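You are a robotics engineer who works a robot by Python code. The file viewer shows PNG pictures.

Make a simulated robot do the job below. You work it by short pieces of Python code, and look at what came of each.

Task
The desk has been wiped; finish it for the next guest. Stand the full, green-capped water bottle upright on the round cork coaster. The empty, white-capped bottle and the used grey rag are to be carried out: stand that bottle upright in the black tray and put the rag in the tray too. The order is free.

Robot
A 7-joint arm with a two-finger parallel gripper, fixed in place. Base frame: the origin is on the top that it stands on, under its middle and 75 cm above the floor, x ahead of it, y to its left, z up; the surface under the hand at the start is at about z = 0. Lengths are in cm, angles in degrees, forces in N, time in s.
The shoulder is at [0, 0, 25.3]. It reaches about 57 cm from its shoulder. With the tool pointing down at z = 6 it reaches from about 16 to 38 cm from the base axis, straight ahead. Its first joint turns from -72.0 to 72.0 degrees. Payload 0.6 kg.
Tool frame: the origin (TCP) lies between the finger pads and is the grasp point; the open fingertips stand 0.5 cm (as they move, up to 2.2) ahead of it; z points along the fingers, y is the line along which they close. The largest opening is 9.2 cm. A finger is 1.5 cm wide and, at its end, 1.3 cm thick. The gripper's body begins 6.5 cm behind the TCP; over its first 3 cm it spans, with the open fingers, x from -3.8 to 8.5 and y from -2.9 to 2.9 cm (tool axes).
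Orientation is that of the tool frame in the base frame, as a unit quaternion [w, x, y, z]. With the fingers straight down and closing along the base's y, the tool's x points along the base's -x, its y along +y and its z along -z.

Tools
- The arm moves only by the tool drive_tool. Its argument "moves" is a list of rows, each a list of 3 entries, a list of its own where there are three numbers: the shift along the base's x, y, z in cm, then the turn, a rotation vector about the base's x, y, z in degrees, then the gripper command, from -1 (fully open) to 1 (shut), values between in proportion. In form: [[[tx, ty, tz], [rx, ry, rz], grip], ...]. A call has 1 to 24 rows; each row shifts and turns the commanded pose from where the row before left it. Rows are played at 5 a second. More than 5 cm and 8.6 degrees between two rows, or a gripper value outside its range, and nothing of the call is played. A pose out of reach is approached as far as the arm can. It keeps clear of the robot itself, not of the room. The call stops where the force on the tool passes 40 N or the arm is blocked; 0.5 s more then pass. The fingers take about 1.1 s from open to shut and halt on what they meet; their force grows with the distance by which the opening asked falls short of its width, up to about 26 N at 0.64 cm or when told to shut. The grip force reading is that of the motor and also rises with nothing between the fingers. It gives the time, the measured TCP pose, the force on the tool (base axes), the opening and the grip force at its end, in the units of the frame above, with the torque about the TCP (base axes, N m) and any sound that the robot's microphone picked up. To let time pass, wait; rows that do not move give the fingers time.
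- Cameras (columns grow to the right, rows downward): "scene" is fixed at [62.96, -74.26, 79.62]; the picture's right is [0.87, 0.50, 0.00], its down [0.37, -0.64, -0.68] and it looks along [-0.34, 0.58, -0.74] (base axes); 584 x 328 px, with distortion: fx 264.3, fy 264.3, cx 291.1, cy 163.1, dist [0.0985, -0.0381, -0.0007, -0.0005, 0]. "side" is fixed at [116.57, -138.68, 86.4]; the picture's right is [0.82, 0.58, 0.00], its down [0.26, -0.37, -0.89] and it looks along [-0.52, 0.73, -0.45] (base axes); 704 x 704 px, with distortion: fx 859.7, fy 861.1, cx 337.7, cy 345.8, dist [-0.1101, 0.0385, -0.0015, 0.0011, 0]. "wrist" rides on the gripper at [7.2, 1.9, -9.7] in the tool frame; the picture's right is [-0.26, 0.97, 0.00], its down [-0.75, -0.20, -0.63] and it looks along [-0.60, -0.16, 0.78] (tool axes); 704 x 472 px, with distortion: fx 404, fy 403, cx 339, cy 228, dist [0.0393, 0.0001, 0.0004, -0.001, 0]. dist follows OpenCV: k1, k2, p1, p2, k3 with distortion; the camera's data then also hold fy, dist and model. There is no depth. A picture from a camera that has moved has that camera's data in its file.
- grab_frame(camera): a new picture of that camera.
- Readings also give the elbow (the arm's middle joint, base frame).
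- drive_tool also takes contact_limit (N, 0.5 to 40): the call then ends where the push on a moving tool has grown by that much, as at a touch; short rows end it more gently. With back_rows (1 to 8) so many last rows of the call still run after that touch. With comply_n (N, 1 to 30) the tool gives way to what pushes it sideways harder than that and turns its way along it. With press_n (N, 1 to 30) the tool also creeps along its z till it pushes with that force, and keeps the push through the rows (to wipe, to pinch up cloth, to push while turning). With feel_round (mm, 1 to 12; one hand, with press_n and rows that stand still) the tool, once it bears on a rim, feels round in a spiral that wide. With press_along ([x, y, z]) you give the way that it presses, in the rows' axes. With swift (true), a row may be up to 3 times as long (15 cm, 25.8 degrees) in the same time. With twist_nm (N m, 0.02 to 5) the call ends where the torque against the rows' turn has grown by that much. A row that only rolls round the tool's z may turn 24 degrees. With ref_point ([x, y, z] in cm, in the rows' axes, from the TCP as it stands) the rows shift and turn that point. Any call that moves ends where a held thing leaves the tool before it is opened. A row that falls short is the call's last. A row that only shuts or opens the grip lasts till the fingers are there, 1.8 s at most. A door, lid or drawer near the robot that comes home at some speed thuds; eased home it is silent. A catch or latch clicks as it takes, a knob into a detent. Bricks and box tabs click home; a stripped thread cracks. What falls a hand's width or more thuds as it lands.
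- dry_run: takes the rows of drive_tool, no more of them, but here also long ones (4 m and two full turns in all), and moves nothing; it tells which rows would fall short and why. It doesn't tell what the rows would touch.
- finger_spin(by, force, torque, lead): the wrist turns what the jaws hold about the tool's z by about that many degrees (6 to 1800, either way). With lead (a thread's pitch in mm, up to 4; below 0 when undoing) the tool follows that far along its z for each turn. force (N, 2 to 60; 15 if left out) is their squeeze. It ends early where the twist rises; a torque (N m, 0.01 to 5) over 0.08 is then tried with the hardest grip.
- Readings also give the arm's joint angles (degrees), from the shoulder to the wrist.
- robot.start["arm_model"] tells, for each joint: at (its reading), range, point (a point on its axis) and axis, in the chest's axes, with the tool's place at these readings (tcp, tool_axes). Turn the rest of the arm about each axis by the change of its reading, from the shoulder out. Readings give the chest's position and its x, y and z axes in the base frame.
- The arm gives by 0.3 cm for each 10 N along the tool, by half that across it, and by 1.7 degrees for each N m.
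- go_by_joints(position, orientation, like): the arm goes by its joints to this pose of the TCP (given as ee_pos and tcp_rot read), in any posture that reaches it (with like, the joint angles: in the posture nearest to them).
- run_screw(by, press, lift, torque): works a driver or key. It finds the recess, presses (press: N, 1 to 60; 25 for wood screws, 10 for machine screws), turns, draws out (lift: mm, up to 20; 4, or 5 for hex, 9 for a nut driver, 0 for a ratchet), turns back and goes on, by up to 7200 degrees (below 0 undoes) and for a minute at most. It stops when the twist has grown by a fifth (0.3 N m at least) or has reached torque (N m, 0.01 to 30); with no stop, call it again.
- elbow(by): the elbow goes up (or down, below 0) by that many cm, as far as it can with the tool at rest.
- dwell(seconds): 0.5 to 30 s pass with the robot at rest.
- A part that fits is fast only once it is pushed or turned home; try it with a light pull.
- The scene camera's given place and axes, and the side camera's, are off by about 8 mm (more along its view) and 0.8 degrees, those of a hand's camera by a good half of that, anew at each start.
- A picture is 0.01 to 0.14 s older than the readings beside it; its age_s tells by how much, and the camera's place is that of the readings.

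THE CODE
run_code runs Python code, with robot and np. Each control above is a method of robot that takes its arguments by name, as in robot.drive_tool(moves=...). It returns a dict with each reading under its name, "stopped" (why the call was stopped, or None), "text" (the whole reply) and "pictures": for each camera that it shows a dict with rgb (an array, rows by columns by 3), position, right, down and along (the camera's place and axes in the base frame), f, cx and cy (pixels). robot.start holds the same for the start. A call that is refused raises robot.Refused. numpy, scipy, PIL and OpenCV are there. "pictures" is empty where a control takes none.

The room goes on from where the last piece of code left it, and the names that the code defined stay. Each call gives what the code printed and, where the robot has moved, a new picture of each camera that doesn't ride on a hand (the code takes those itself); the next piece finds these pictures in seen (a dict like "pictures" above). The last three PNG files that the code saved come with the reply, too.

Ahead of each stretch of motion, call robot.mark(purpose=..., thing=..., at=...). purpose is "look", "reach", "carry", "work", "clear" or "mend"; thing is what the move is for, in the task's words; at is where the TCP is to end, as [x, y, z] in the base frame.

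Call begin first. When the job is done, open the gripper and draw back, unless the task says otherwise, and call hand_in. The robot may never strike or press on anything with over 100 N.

Request:
begin()

```text
The code runs in /workdir/runs/start0.
t: 0.0
ee_pos: [17.84, 9.79, 33.86]
tcp_rot: [0.001, 0.001, 1.0, -0.001]
wrist_force: [0.8, -0.3, 0.0]
moment: [-0.04, 0.0, 0.01]
gripper_width: 9.19
grip_force: 0.1
joint angles: [-28.3, 2.1, 0.5, 70.0, -0.1, 107.9, 28.8]
elbow: [2.38, 1.16, 44.13]
chest position: [-0.01, 0.02, 25.35]
chest axes: [[1.0, 0.0004, 0.0], [-0.0004, 1.0, 0.0], [0.0, 0.0, 1.0]]
at 0 s; pictures: scene, side
```

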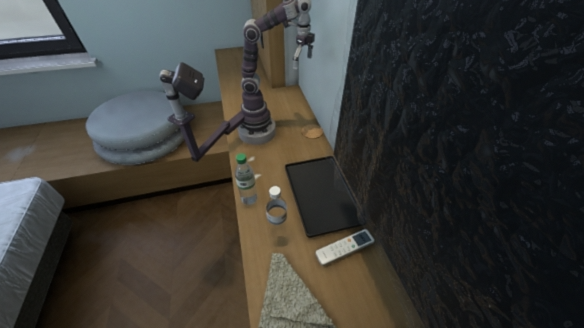

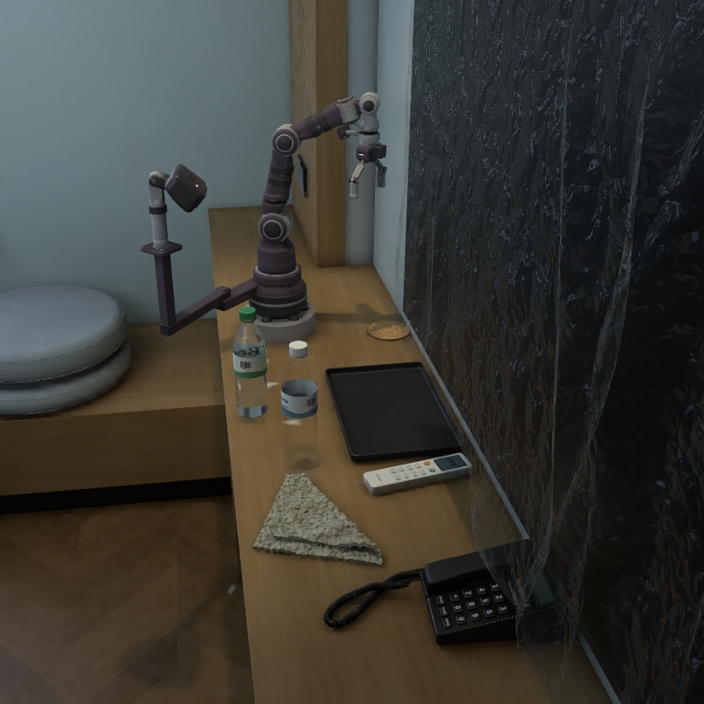

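```python
import cv2, json
from PIL import Image
print(robot.start.keys())
for k,v in robot.start.items():
    if k not in('pictures',): print(k, v)
P={}
for c in ['scene','side','wrist']:
    r=robot.grab_frame(camera=c)
    P[c]=r['pictures'][c]
    print(c,{k:v for k,v in P[c].items() if k!='rgb'})
Image.fromarray(P['scene']['rgb']).resize((584*3,328*3),Image.LANCZOS).save('scene.png')
Image.fromarray(P['side']['rgb']).resize((1408,1408),Image.LANCZOS).save('side.png')
Image.fromarray(P['wrist']['rgb']).resize((1408,944),Image.LANCZOS).save('wrist.png')
```

```text
dict_keys(['stopped', 'text', 't', 'ee_pos', 'tcp_rot', 'wrist_force', 'moment', 'gripper_width', 'grip_force', 'joint angles', 'elbow', 'chest position', 'chest axes', 'pictures', 'arm_model'])
stopped None
text t: 0.0
ee_pos: [17.84, 9.79, 33.86]
tcp_rot: [0.001, 0.001, 1.0, -0.001]
wrist_force: [0.8, -0.3, 0.0]
moment: [-0.04, 0.0, 0.01]
gripper_width: 9.19
grip_force: 0.1
joint angles: [-28.3, 2.1, 0.5, 70.0, -0.1, 107.9, 28.8]
elbow: [2.38, 1.16, 44.13]
chest position: [-0.01, 0.02, 25.35]
chest axes: [[1.0, 0.0004, 0.0], [-0.0004, 1.0, 0.0], [0.0, 0.0, 1.0]]
t 0.0
ee_pos [17.84, 9.79, 33.86]
tcp_rot [0.001, 0.001, 1.0, -0.001]
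wrist_force [0.8, -0.3, 0.0]
moment [-0.04, 0.0, 0.01]
gripper_width 9.19
grip_force 0.1
joint angles [-28.3, 2.1, 0.5, 70.0, -0.1, 107.9, 28.8]
elbow [2.38, 1.16, 44.13]
chest position [-0.01, 0.02, 25.35]
chest axes [[1.0, 0.0004, 0.0], [-0.0004, 1.0, 0.0], [0.0, 0.0, 1.0]]
arm_model {'at': [-28.26, 2.11, 0.46, 69.97, -0.05, 107.92, 28.76], 'range': [[-69.0, 69.0], [-84.0, 118.0], [-147.0, 147.0], [2.0, 147.0], [-84.0, 84.0], [-115.0, 115.0], [-172.0, 172.0]], 'point': [[0.0, 0.0, -10.3], [0.0, 0.0, 0.0], [0.18, 0.1, 5.7], [2.6, 1.42, 18.91], [13.91, 7.62, 25.46], [17.84, 9.77, 26.9], [17.84, 9.77, 21.1]], 'axis': [[0.0, 0.0, -1.0], [-0.4735, 0.8808, 0.0], [0.0324, 0.0174, 0.9993], [-0.4807, 0.8769, 0.0003], [0.2698, 0.1482, -0.9515], [-0.4815, 0.8765, 0.0], [0.0, 0.0, -1.0]], 'slides': [False, False, False, False, False, False, False], 'tcp': [17.84, 9.77, 8.5], 'tool_axes': [[-1.0, -0.0004, 0.0], [-0.0004, 1.0, 0.0], [0.0, 0.0, -1.0]]}
scene {'position': array([ 62.96, -74.26,  79.62]), 'right': array([0.8659, 0.5003, 0.    ]), 'down': array([ 0.3691, -0.6389, -0.675 ]), 'along': array([-0.3377,  0.5844, -0.7378]), 'f': 264.3, 'cx': 291.1, 'cy': 163.1, 'fy': 264.3, 'dist': array([ 0.0985, -0.0381, -0.0007, -0.0005,  0.    ]), 'model': 'radial', 'age_s': 0.066}
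side {'position': array([ 116.57, -138.68,   86.4 ]), 'right': array([0.8151, 0.5794, 0.    ]), 'down': array([ 0.2618, -0.3683, -0.8921]), 'along': array([-0.5169,  0.7271, -0.4519]), 'f': 859.7, 'cx': 337.7, 'cy': 345.8, 'fy': 861.1, 'dist': array([-0.1101,  0.0385, -0.0015,  0.0011,  0.    ]), 'model': 'radial', 'age_s': 0.088}
wrist {'position': array([10.7 , 11.68, 43.53]), 'right': array([ 2.627e-01,  9.649e-01, -1.000e-04]), 'down': array([ 0.7537, -0.2051,  0.6245]), 'along': array([ 0.6025, -0.1641, -0.7811]), 'f': 404.0, 'cx': 339.0, 'cy': 228.0, 'fy': 403.0, 'dist': array([ 0.0393,  0.0001,  0.0004, -0.001 ,  0.    ]), 'model': 'radial', 'age_s': 0.089}
at 0 s; pictures: scene.png, side.png, wrist.png
```

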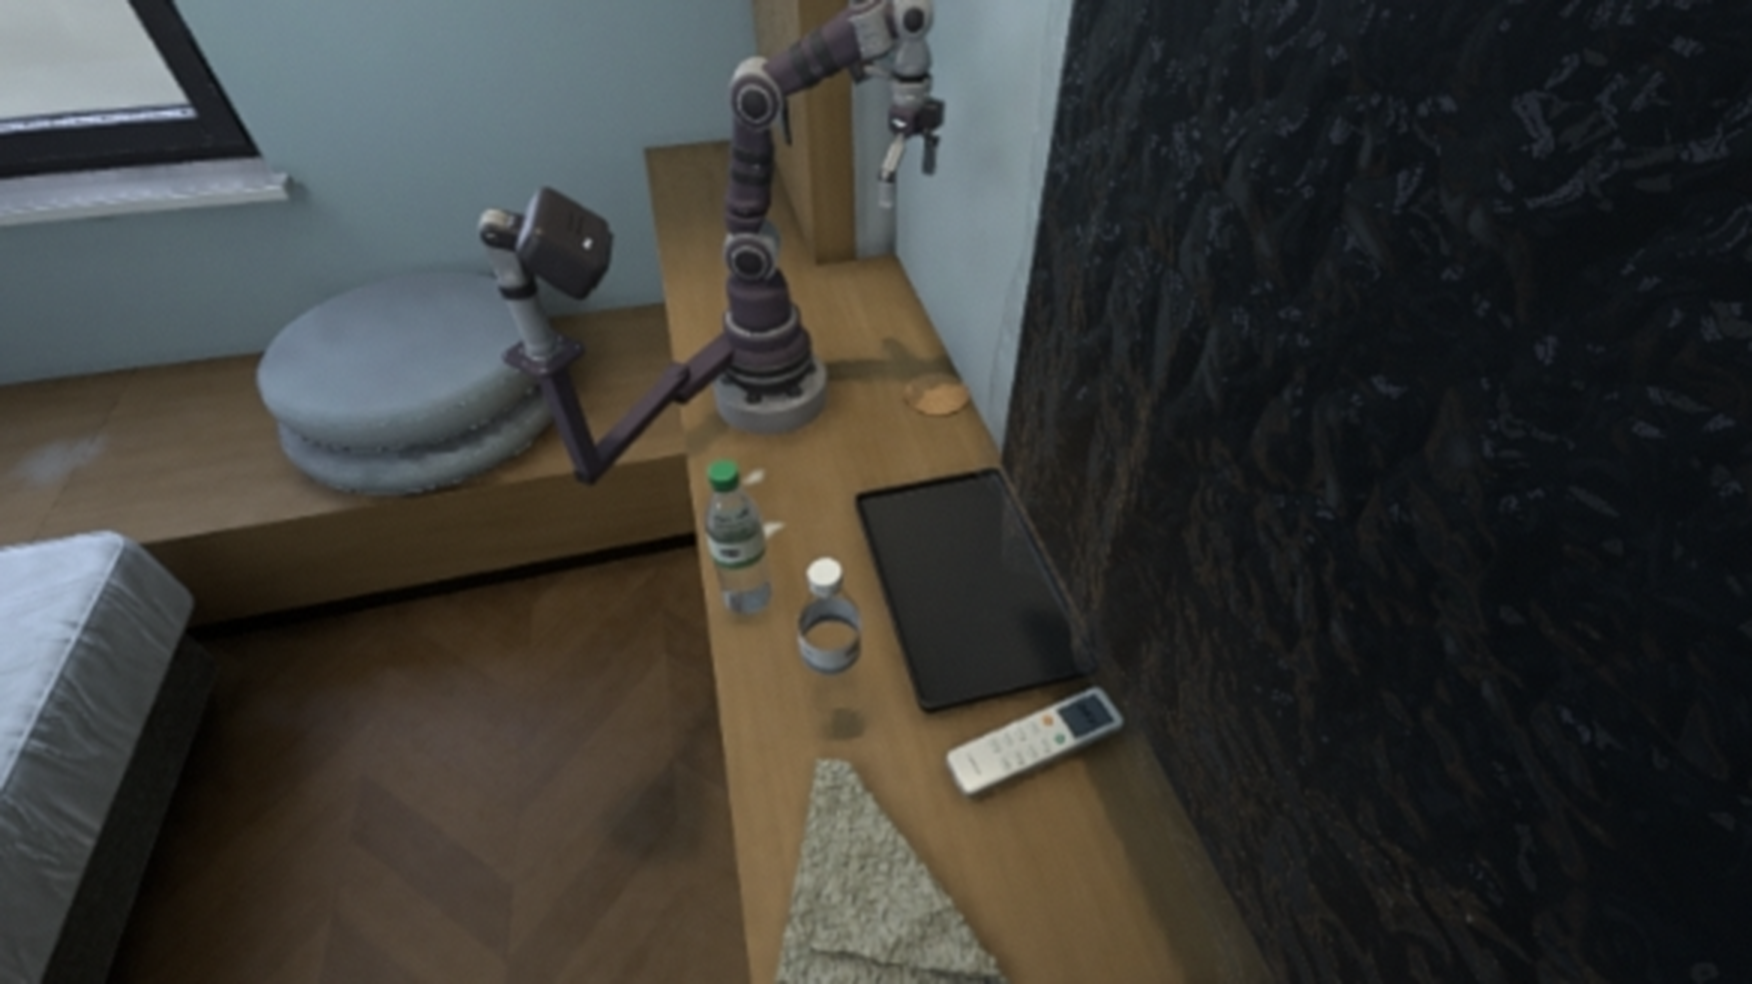

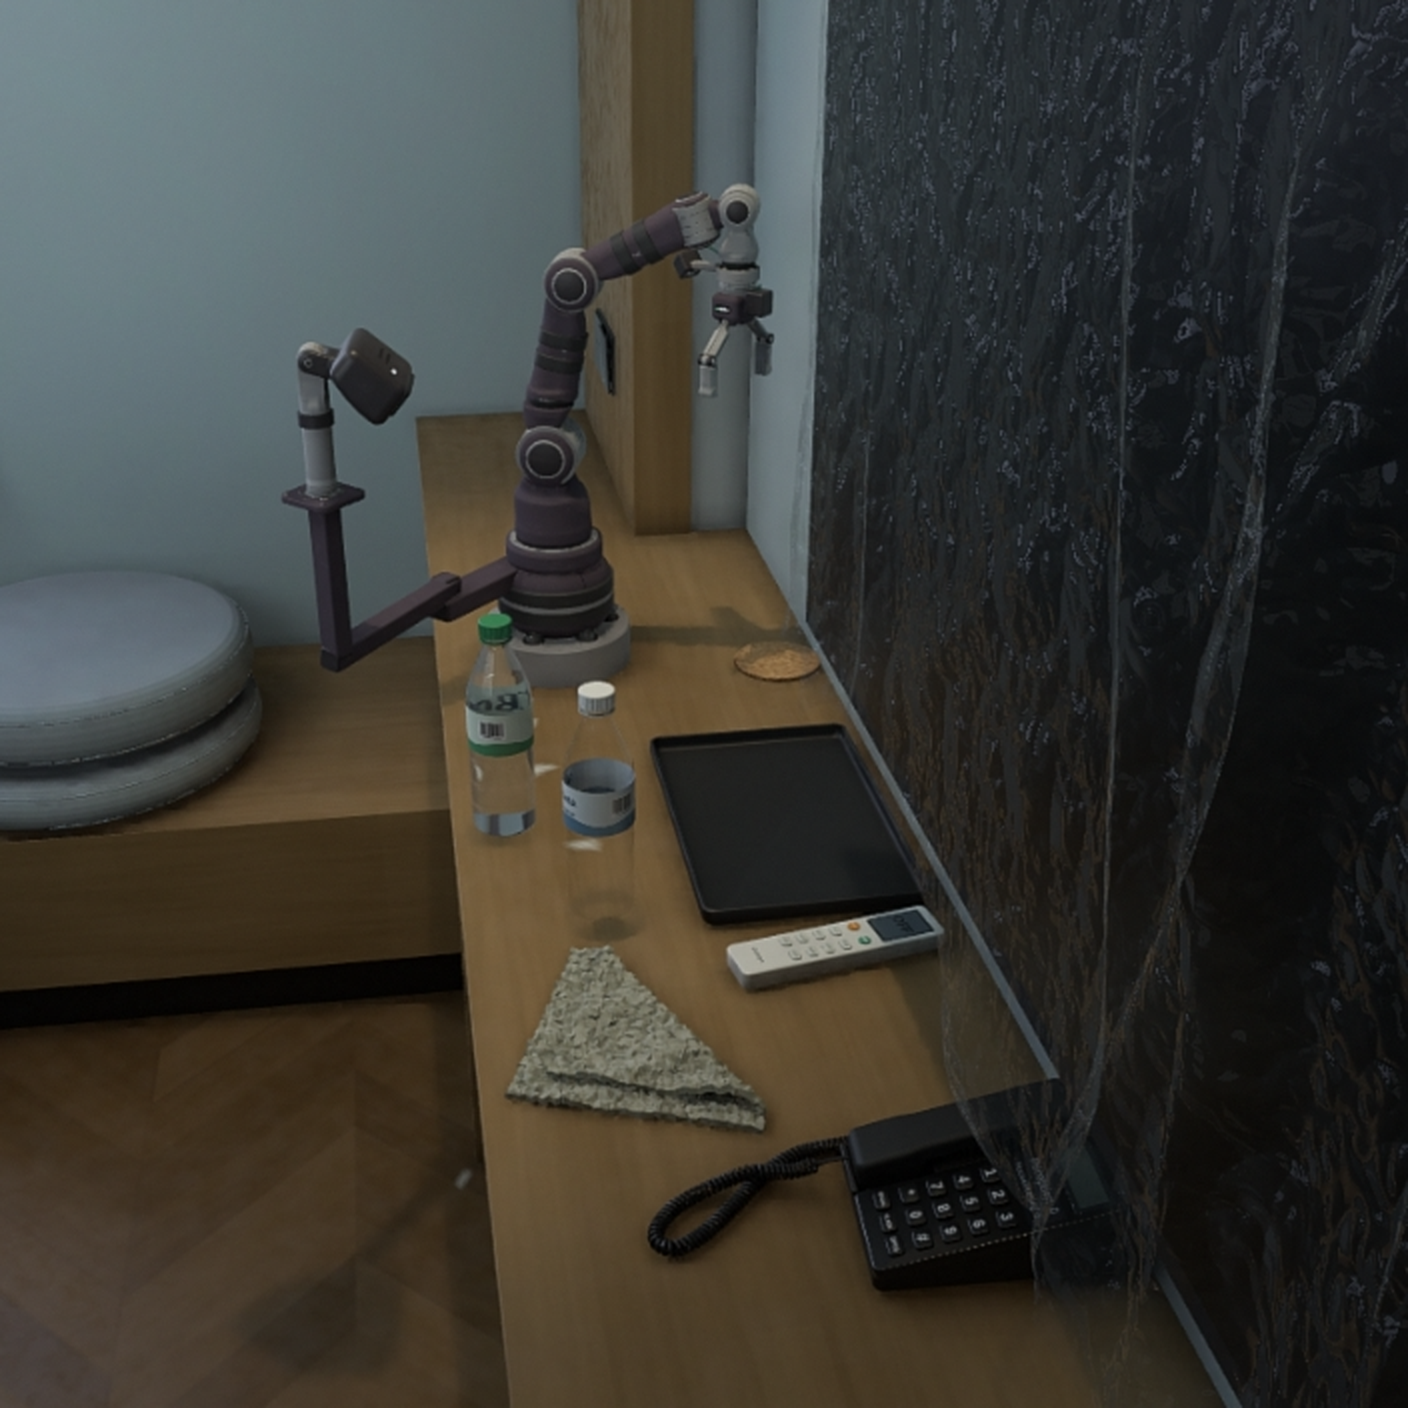

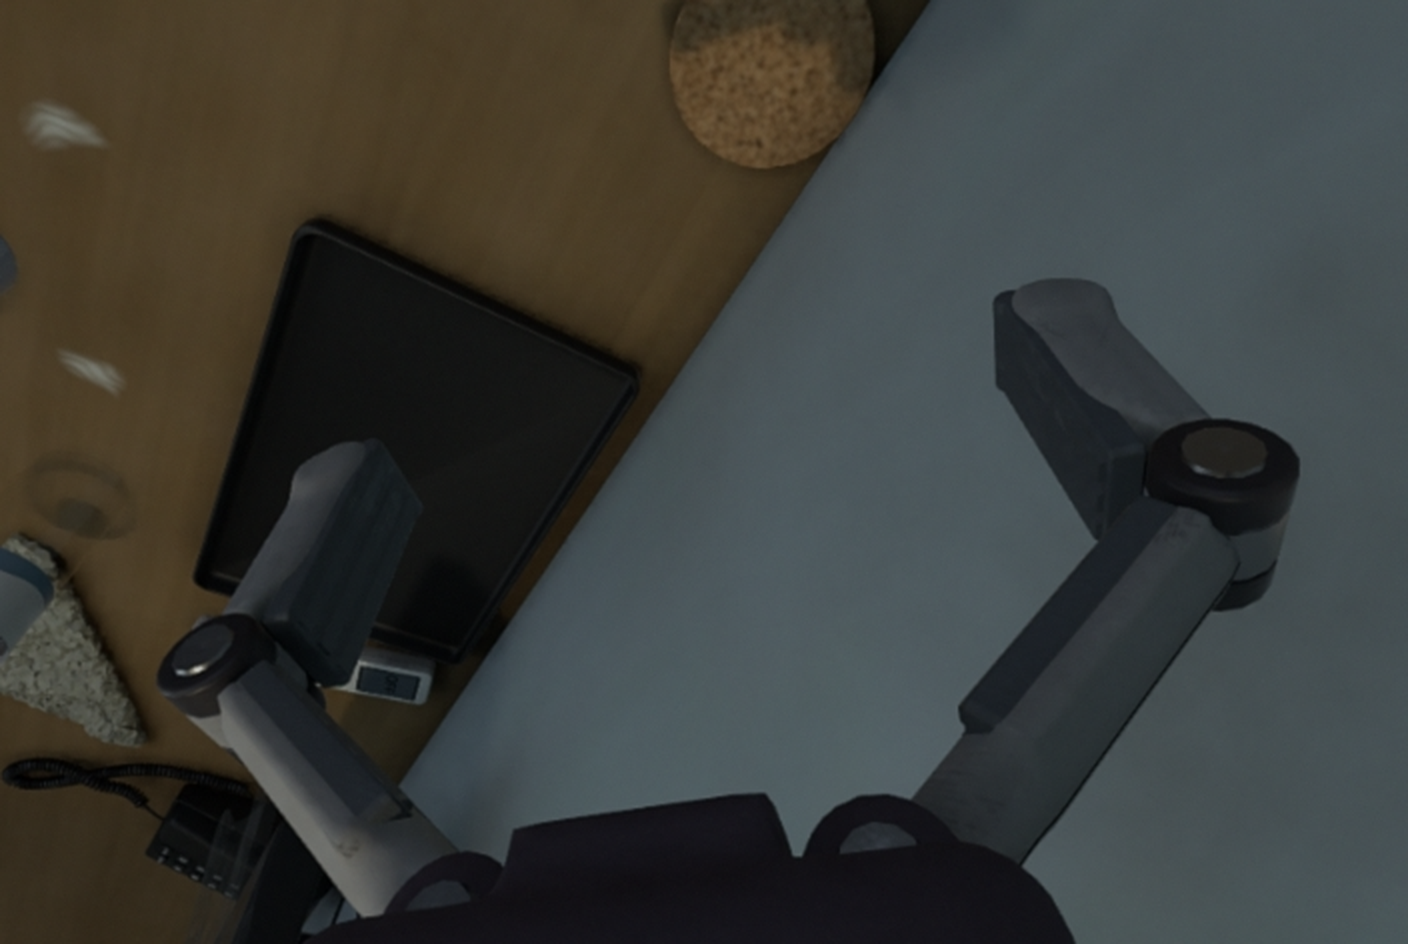

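```python
def Kd(c):
    return np.array([[c['f'],0,c['cx']],[0,c.get('fy',c['f']),c['cy']],[0,0,1.]]), np.array(c['dist'],float)
def Rc(c): return np.array([c['right'],c['down'],c['along']],float)
def ray(c,uv):
    K,d=Kd(c)
    p=cv2.undistortPoints(np.array([[uv]],float),K,d)[0,0]
    v=Rc(c).T@np.array([p[0],p[1],1.]); return np.array(c['position'],float), v/np.linalg.norm(v)
def onz(c,uv,z=0):
    o,v=ray(c,uv); return o+v*(z-o[2])/v[2]
def proj(c,X):
    K,d=Kd(c); X=np.atleast_2d(np.array(X,float))
    Y=(X-np.array(c['position']))@Rc(c).T
    return cv2.projectPoints(Y,np.zeros(3),np.zeros(3),K,d)[0][:,0]
def tri(obs):
    A=np.zeros((3,3));b=np.zeros(3);rs=[ray(c,uv) for c,uv in obs]
    for o,v in rs:
        M=np.eye(3)-np.outer(v,v);A+=M;b+=M@o
    X=np.linalg.solve(A,b)
    return X,[round(float(np.linalg.norm(np.cross(X-o,v))),2) for o,v in rs]
def crop(c,box,s,name,gain=1.0,grid=None):
    from PIL import ImageDraw
    a=c['rgb'] if isinstance(c,dict) else c
    a=np.clip(255*(a/255.)**(1/gain),0,255).astype(np.uint8)
    im=Image.fromarray(a).crop(box).resize(((box[2]-box[0])*s,(box[3]-box[1])*s),Image.BICUBIC)
    d=ImageDraw.Draw(im)
    g=grid or 10
    for x in range((box[0]//g+1)*g,box[2],g):
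        X=(x-box[0]+.5)*s; d.line([(X,0),(X,8)],fill='yellow'); d.text((X+2,8),str(x),fill='yellow')
    for y in range((box[1]//g+1)*g,box[3],g):
        Y=(y-box[1]+.5)*s; d.line([(0,Y),(8,Y)],fill='yellow'); d.text((10,Y-5),str(y),fill='yellow')
    im.save(name); return im
np.set_printoptions(precision=2,suppress=True)
P0=P
crop(P['side'],(220,295,340,490),7,'a.png',1.3)
crop(P['scene'],(222,140,312,260),11,'b.png',1.2)
crop(P['side'],(235,440,420,590),7,'c.png',1.3)
```

```text
at 0 s; pictures: a.png, b.png, c.png
```

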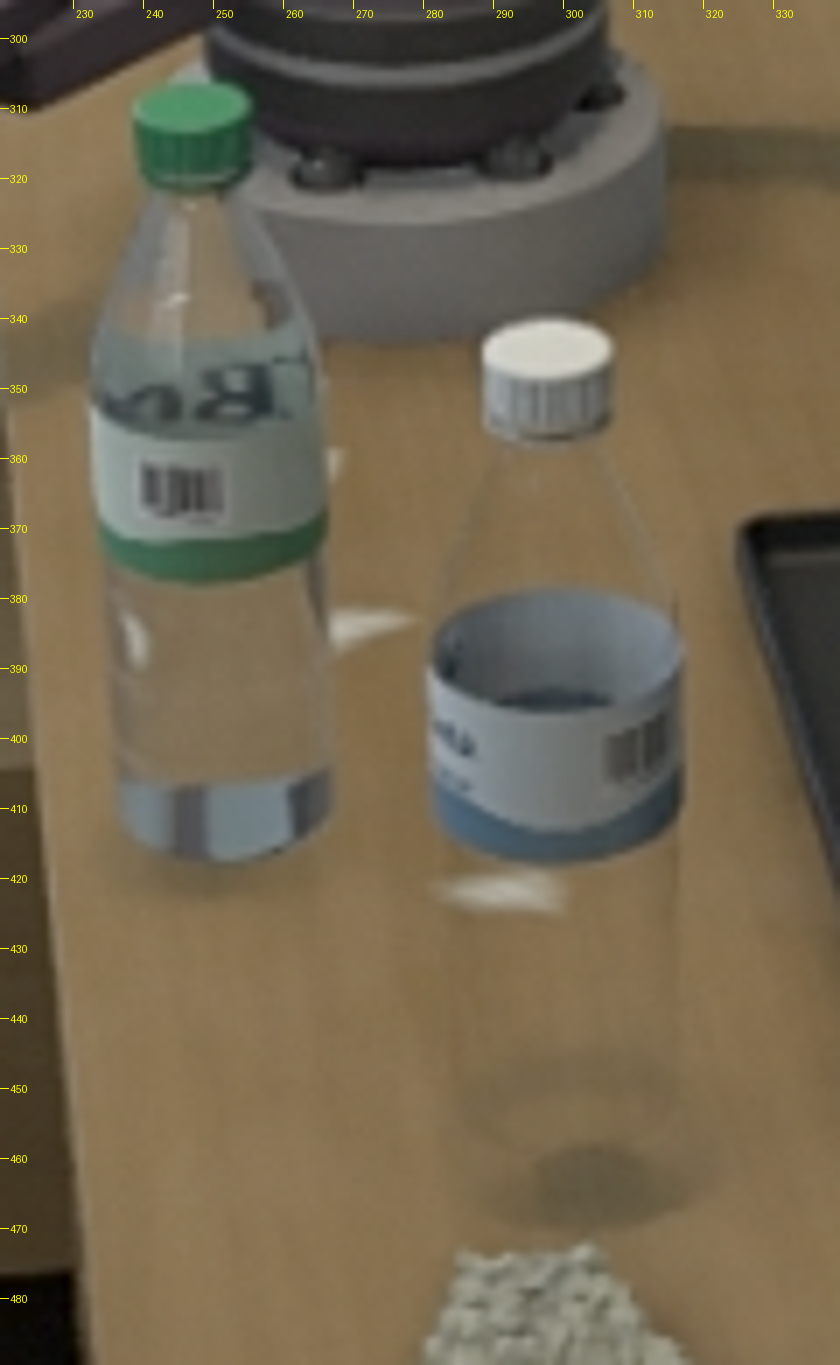

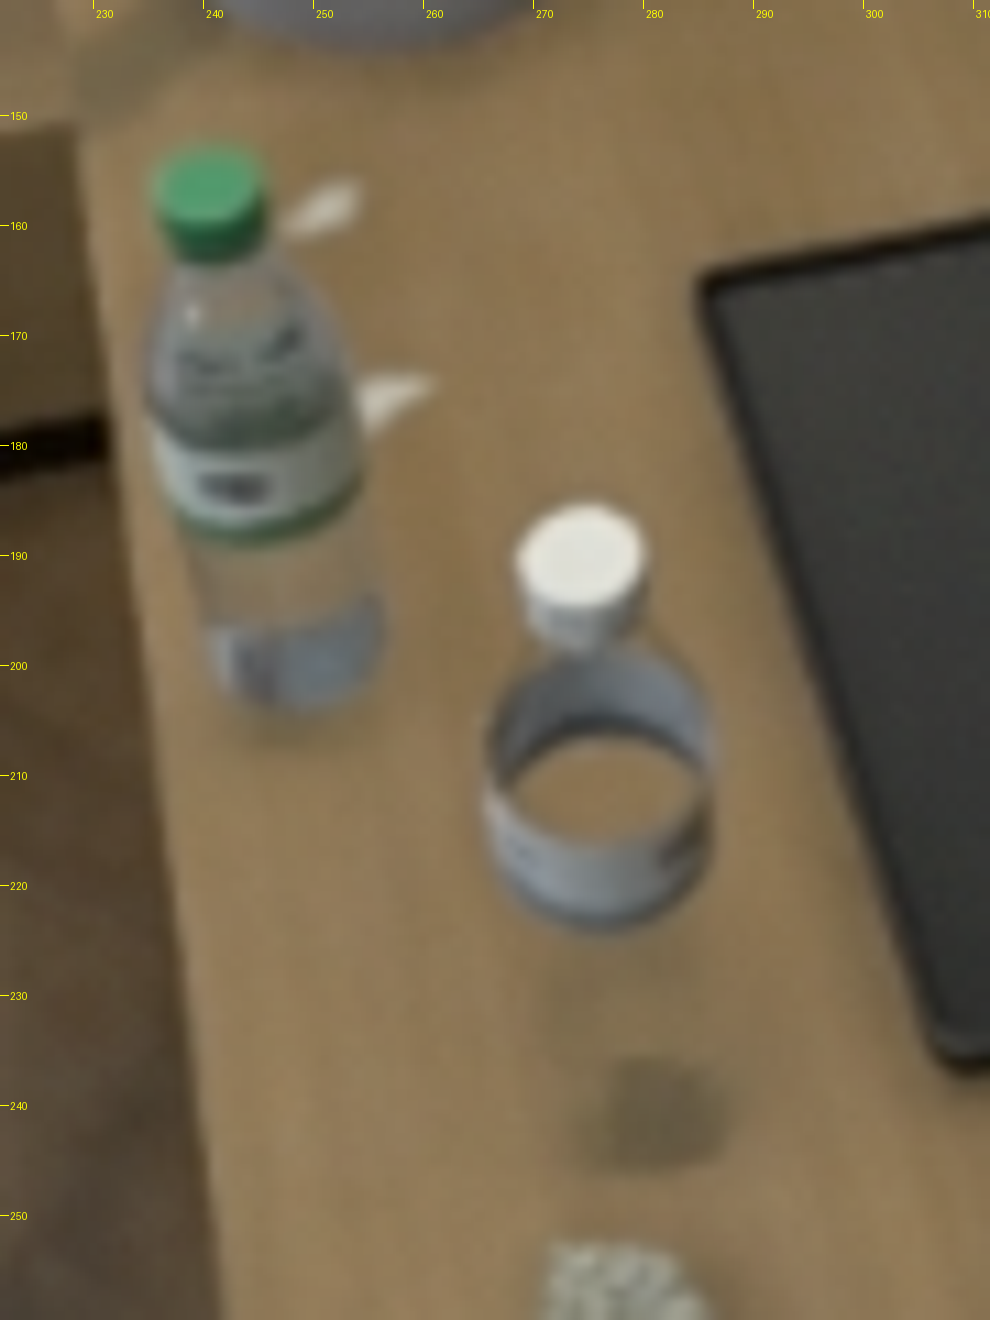

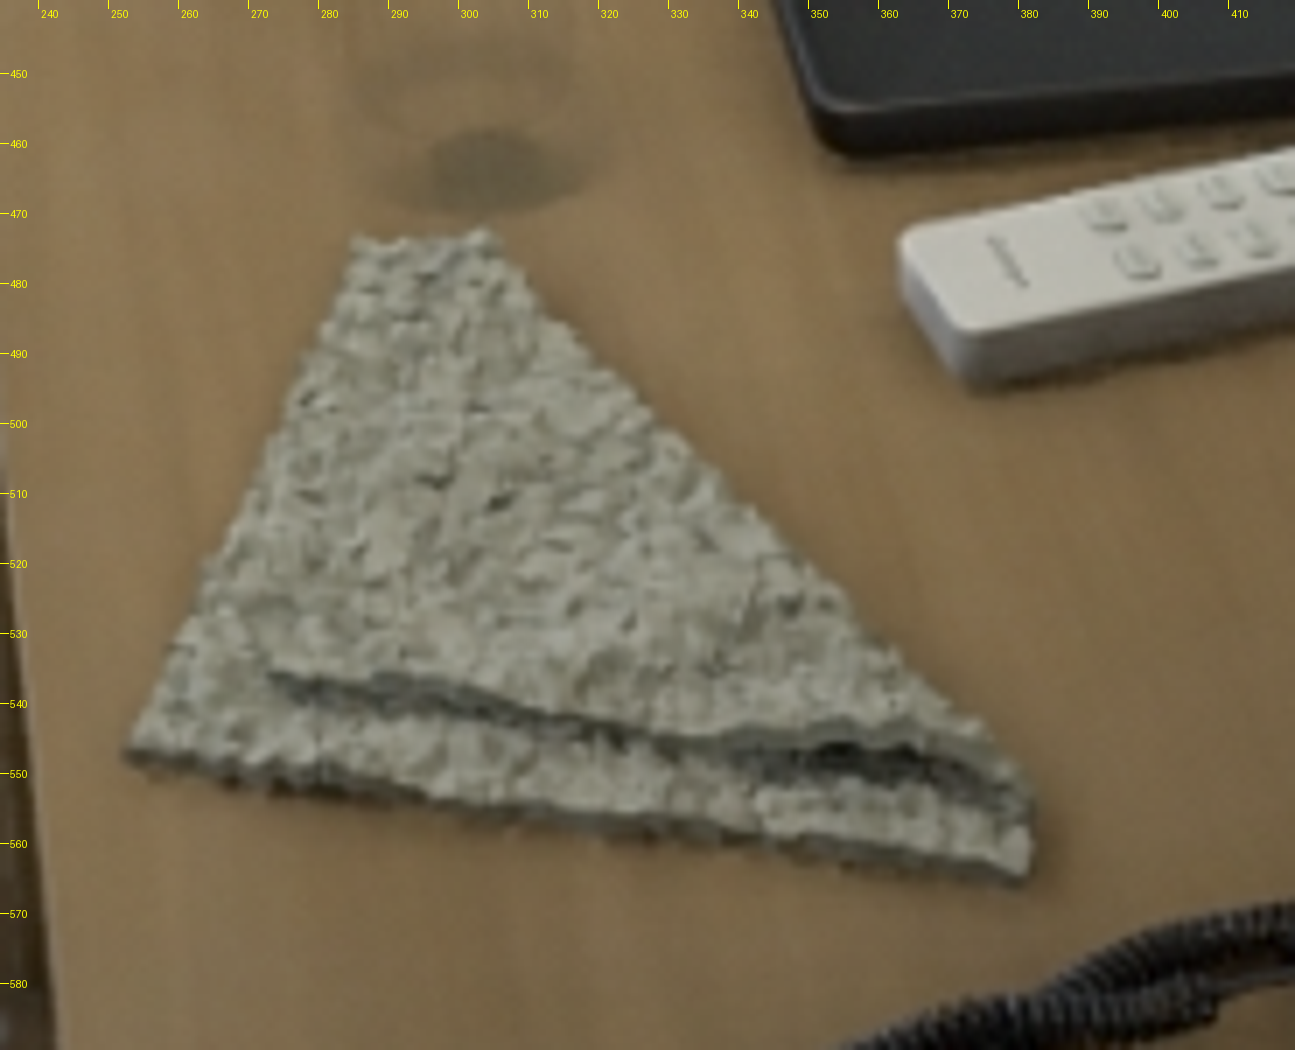

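```python
sc,sd,wr=P['scene'],P['side'],P['wrist']
print('green cap',tri([(sd,(246.9,309.6)),(sc,(240.4,156.3))]))
print('white cap',tri([(sd,(297.7,344.2)),(sc,(274.3,190.0))]))
print('green base',onz(sd,(251.5,410)),onz(sc,(248.3,198.5)))
print('white base',onz(sd,(300.,453)),onz(sc,(278.3,232)))
print('coaster',onz(sd,(388.5,330.5),.4),onz(sc,(312.3,132.3),.4),onz(wr,(385.5,31),.4))
for n,uv in dict(a=(285,474),b=(304,473),c=(381,554),d=(381,565),e=(252,548),f=(273,536)).items(): print('rag',n,onz(sd,uv,.4))
print('rag tip scene',onz(sc,(272,253),.4),onz(sc,(282,253.5),.4))
print('tray side',[onz(sd,uv,1.5) for uv in [(325,368),(421,362),(462,448),(350,457)]])
print('tray scene',[onz(sc,uv,1.5) for uv in [(285,164.5),(333,156),(365,222),(307,235)]])
print('tray wrist',[onz(wr,uv,1.5) for uv in [(150,109),(321,187),(229,331),(95,292)]])
print('wall wrist',[onz(wr,uv,0) for uv in [(464,0),(350,173),(200,390)]])
print('wall side',[onz(sd,uv,0) for uv in [(374,265),(403,318),(525,538),(612,700)]])
print('edge side',[onz(sd,uv,0) for uv in [(208,209),(226,400),(254,700)]])
print('remote',[onz(sd,uv,2) for uv in [(363,473),(372,487),(472,465),(462,453)]])
crop(sd,(310,305,480,480),7,'a.png',1.5)
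crop(sc,(275,115,385,265),8,'b.png',1.5)
crop(sd,(130,80,420,350),5,'c.png',1.3,20)
```

```text
green cap (array([ 22.78, -34.65,  23.12]), [0.01, 0.01])
white cap (array([ 38.05, -39.81,  22.82]), [0.14, 0.14])
green base [ 20.06 -31.83   0.  ] [ 21.79 -34.01   0.  ]
white base [ 36.79 -38.11   0.  ] [ 38.21 -39.82   0.  ]
coaster [23.21 12.77  0.4 ] [25.56  9.7   0.4 ] [21.34 13.49  0.4 ]
rag a [ 38.99 -45.16   0.4 ]
rag b [ 41.46 -43.02   0.4 ]
rag c [ 63.65 -53.01   0.4 ]
rag d [ 64.99 -55.08   0.4 ]
rag e [ 46.95 -63.26   0.4 ]
rag f [ 47.75 -59.18   0.4 ]
rag tip scene [ 40.36 -46.87   0.4 ] [ 43.11 -45.48   0.4 ]
tray side [array([ 23.22, -11.92,   1.5 ]), array([38.15,  1.94,  1.5 ]), array([ 60.69, -21.99,   1.5 ]), array([ 46.04, -35.77,   1.5 ])]
tray scene [array([ 25.48, -14.25,   1.5 ]), array([40.1 , -0.38,  1.5 ]), array([ 61.48, -22.99,   1.5 ]), array([ 47.15, -36.77,   1.5 ])]
tray wrist [array([ 22.1 , -12.31,   1.5 ]), array([36.29,  2.41,  1.5 ]), array([ 59.51, -20.54,   1.5 ]), array([ 45.39, -35.62,   1.5 ])]
wall wrist [array([20.81, 21.12,  0.  ]), array([36.17,  6.16,  0.  ]), array([ 77.07, -35.15,   0.  ])]
wall side [array([-2.43, 45.83,  0.  ]), array([21.94, 21.22,  0.  ]), array([ 79.76, -36.65,   0.  ]), array([102.18, -59.47,   0.  ])]
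edge side [array([-73.9 ,  56.16,   0.  ]), array([ 13.45, -31.86,   0.  ]), array([ 65.57, -84.91,   0.  ])]
remote [array([ 50.96, -39.03,   2.  ]), array([ 54.38, -41.46,   2.  ]), array([ 64.92, -26.34,   2.  ]), array([ 61.77, -24.07,   2.  ])]
at 0 s; pictures: a.png, b.png, c.png
```

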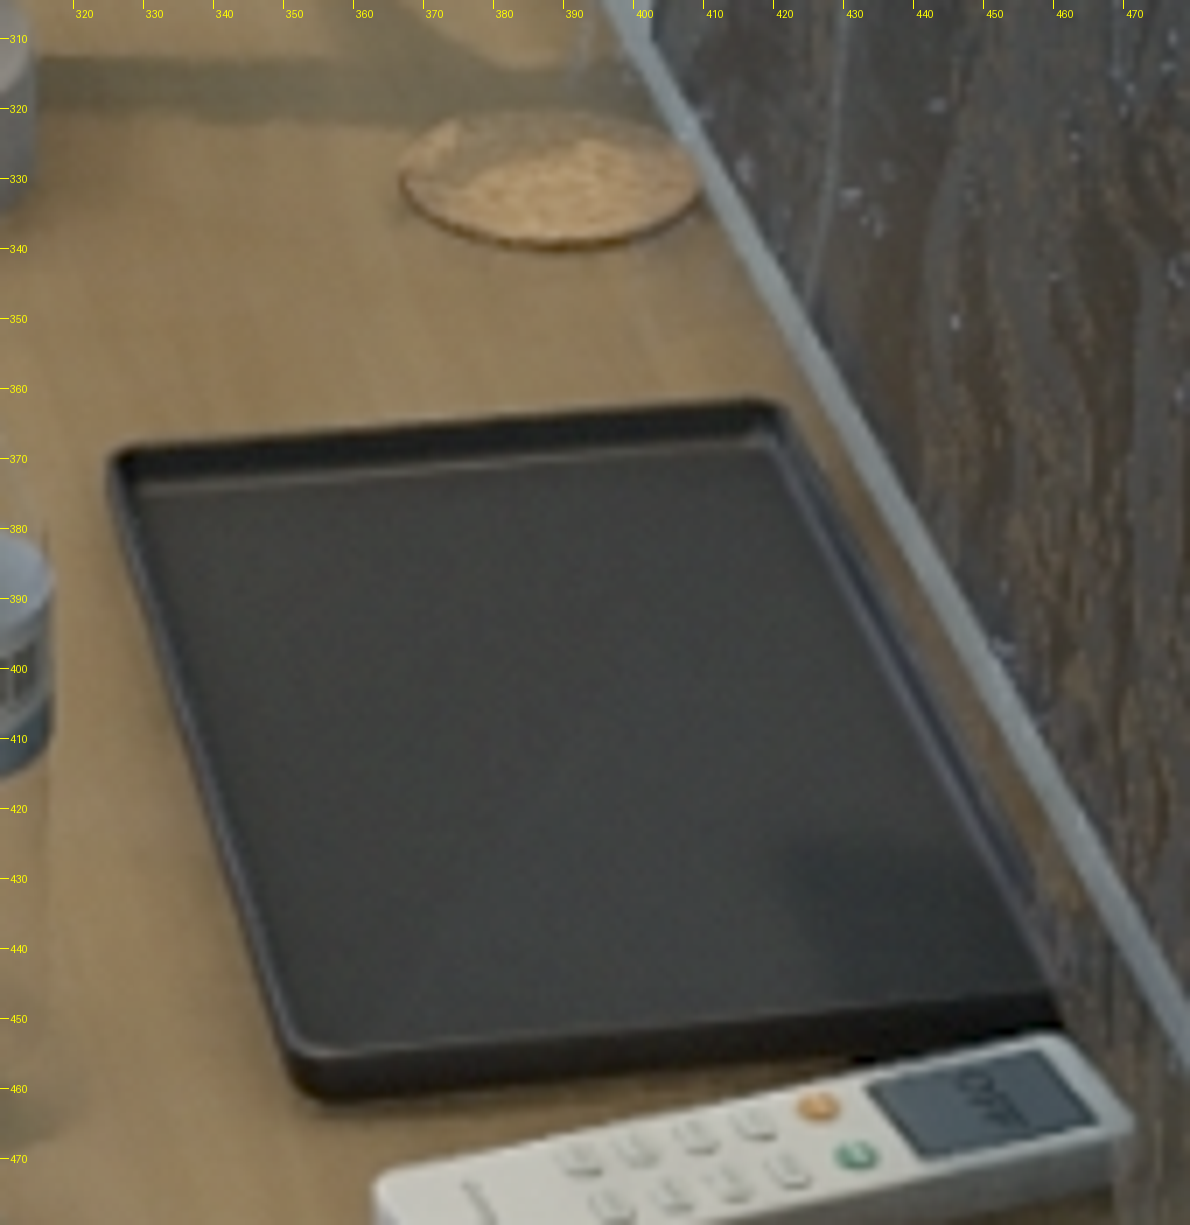

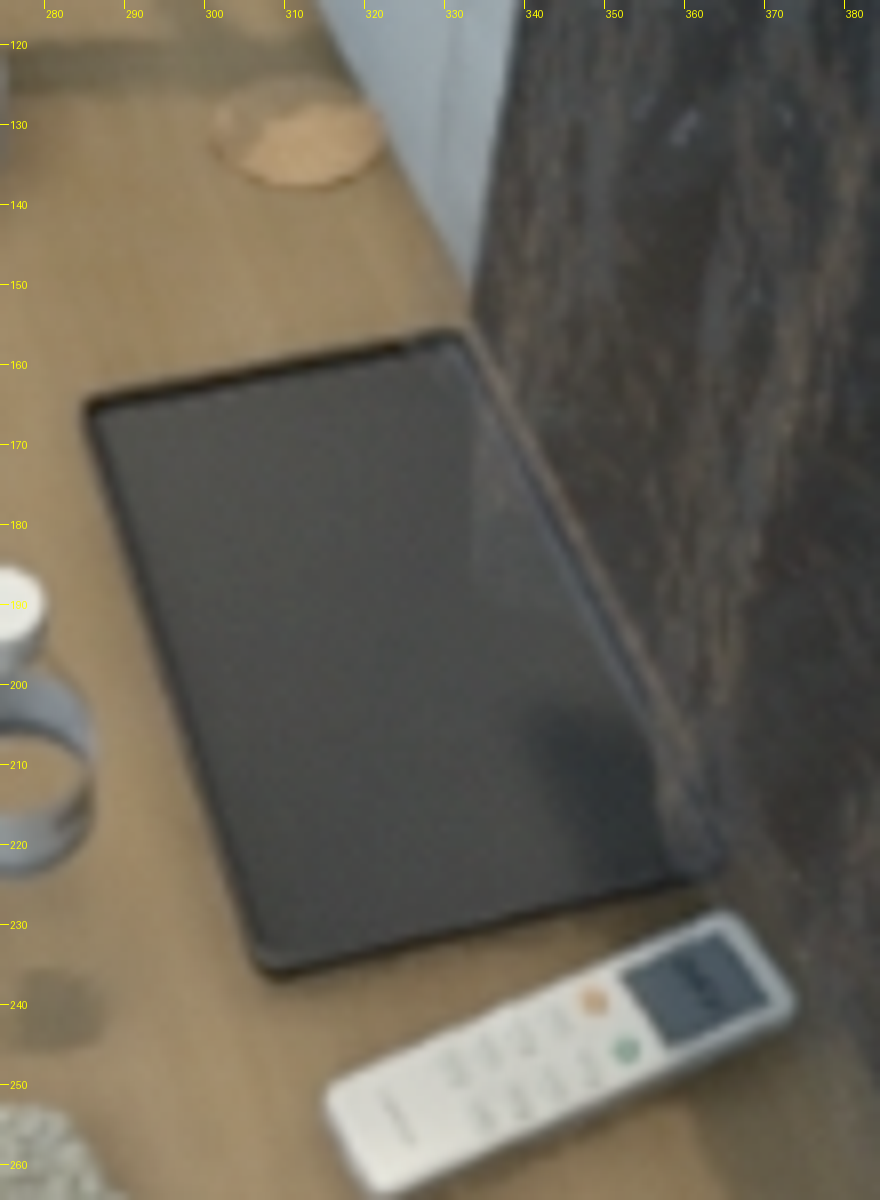

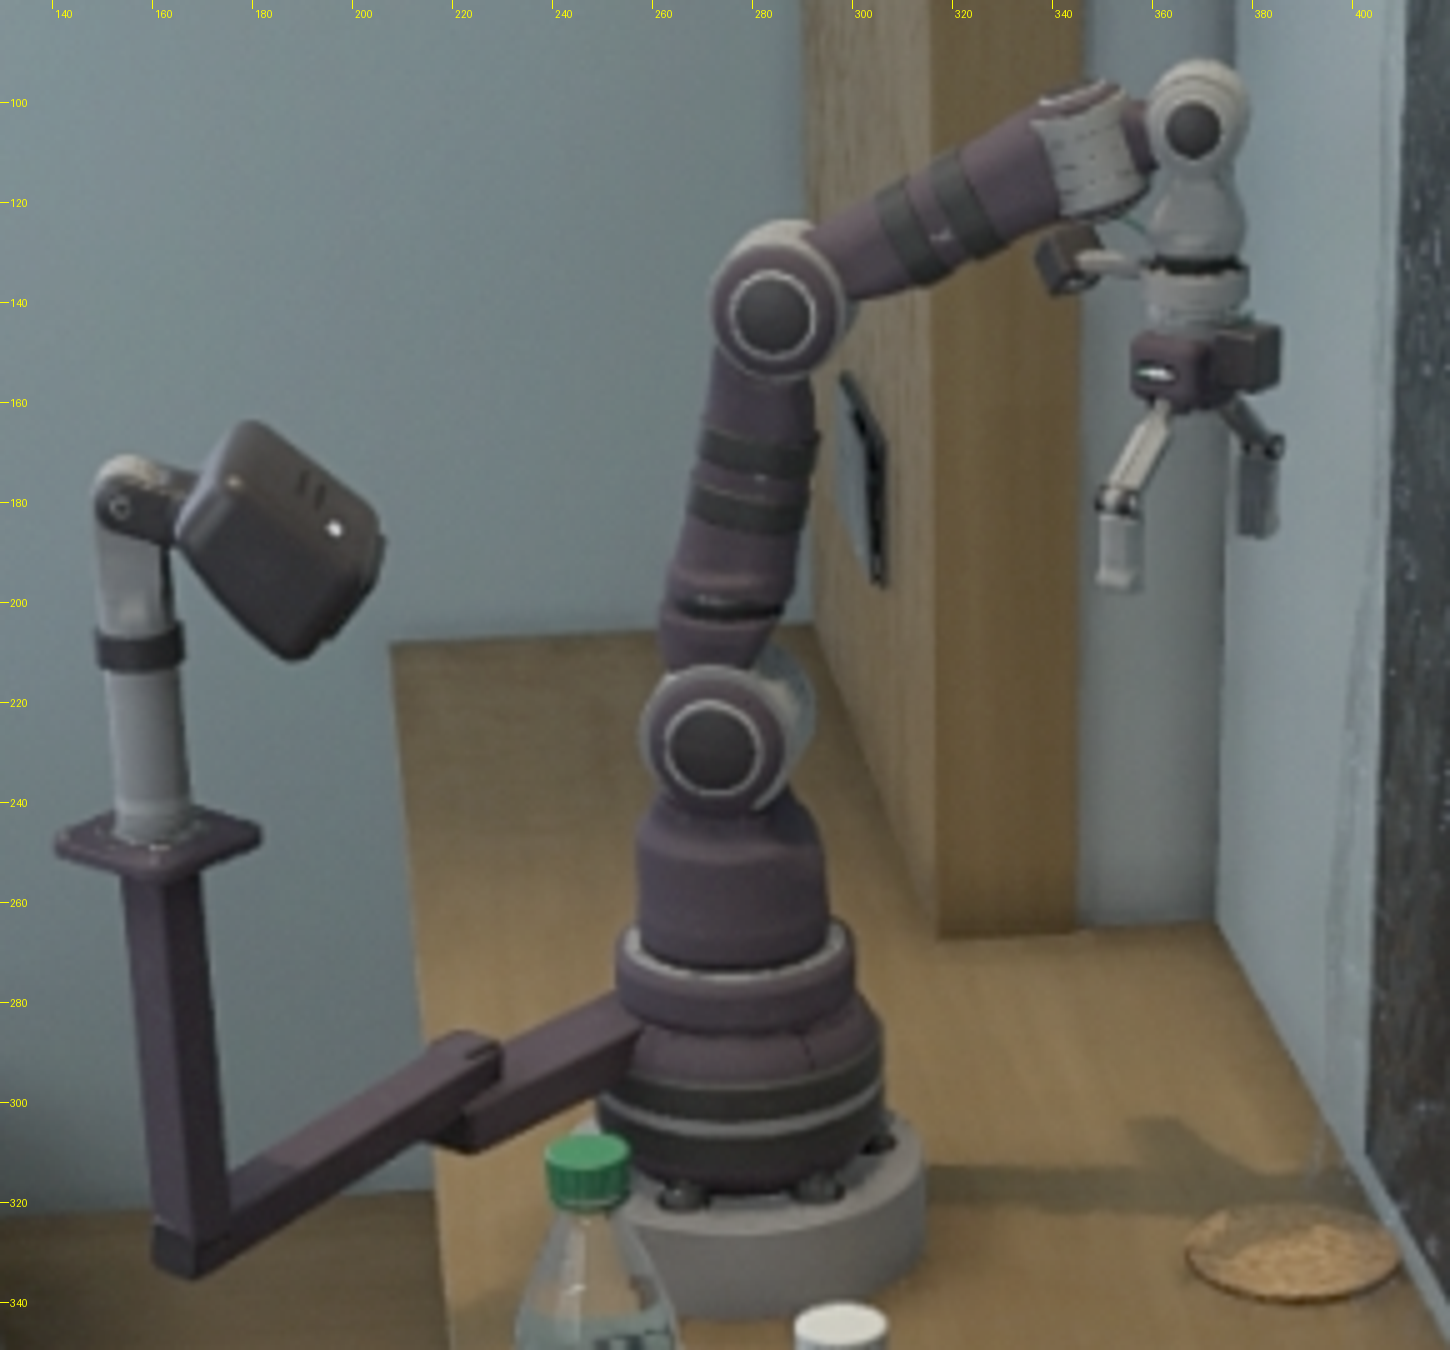

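```python
crop(wr,(0,200,250,472),5,'a.png',1.8)
crop(wr,(130,0,470,220),4,'b.png',1.8,20)
crop(sc,(225,0,335,150),9,'c.png',1.3)
print(proj(sd,[[0,0,0],[0,0,25.3],[17.84,9.79-5.25,33.36],[17.84,9.79+5.25,33.36],[17.84,9.79,52.25]]))
print(proj(sc,[[0,0,0],[0,0,25.3],[17.84,9.79-5.25,33.36],[17.84,9.79+5.25,33.36],[17.84,9.79,52.25]]))
print(tri([(sd,(381,564)),(wr,(55,371))]),tri([(sd,(381,554)),(wr,(72,370))]),tri([(sd,(304,473)),(wr,(24,274))]))
```

```text
[[274.76 326.37]
 [271.09 222.49]
 [349.73 195.83]
 [377.14 184.27]
 [364.91 100.5 ]]
[[253.75 126.66]
 [246.69  76.11]
 [292.08  62.64]
 [305.92  50.64]
 [300.67  -4.43]]
(array([ 63.91, -55.9 ,   0.54]), [1.35, 1.35]) (array([ 63.54, -53.34,   0.55]), [0.28, 0.28]) (array([ 40.75, -43.43,   0.48]), [0.82, 0.82])
at 0 s; pictures: a.png, b.png, c.png
```

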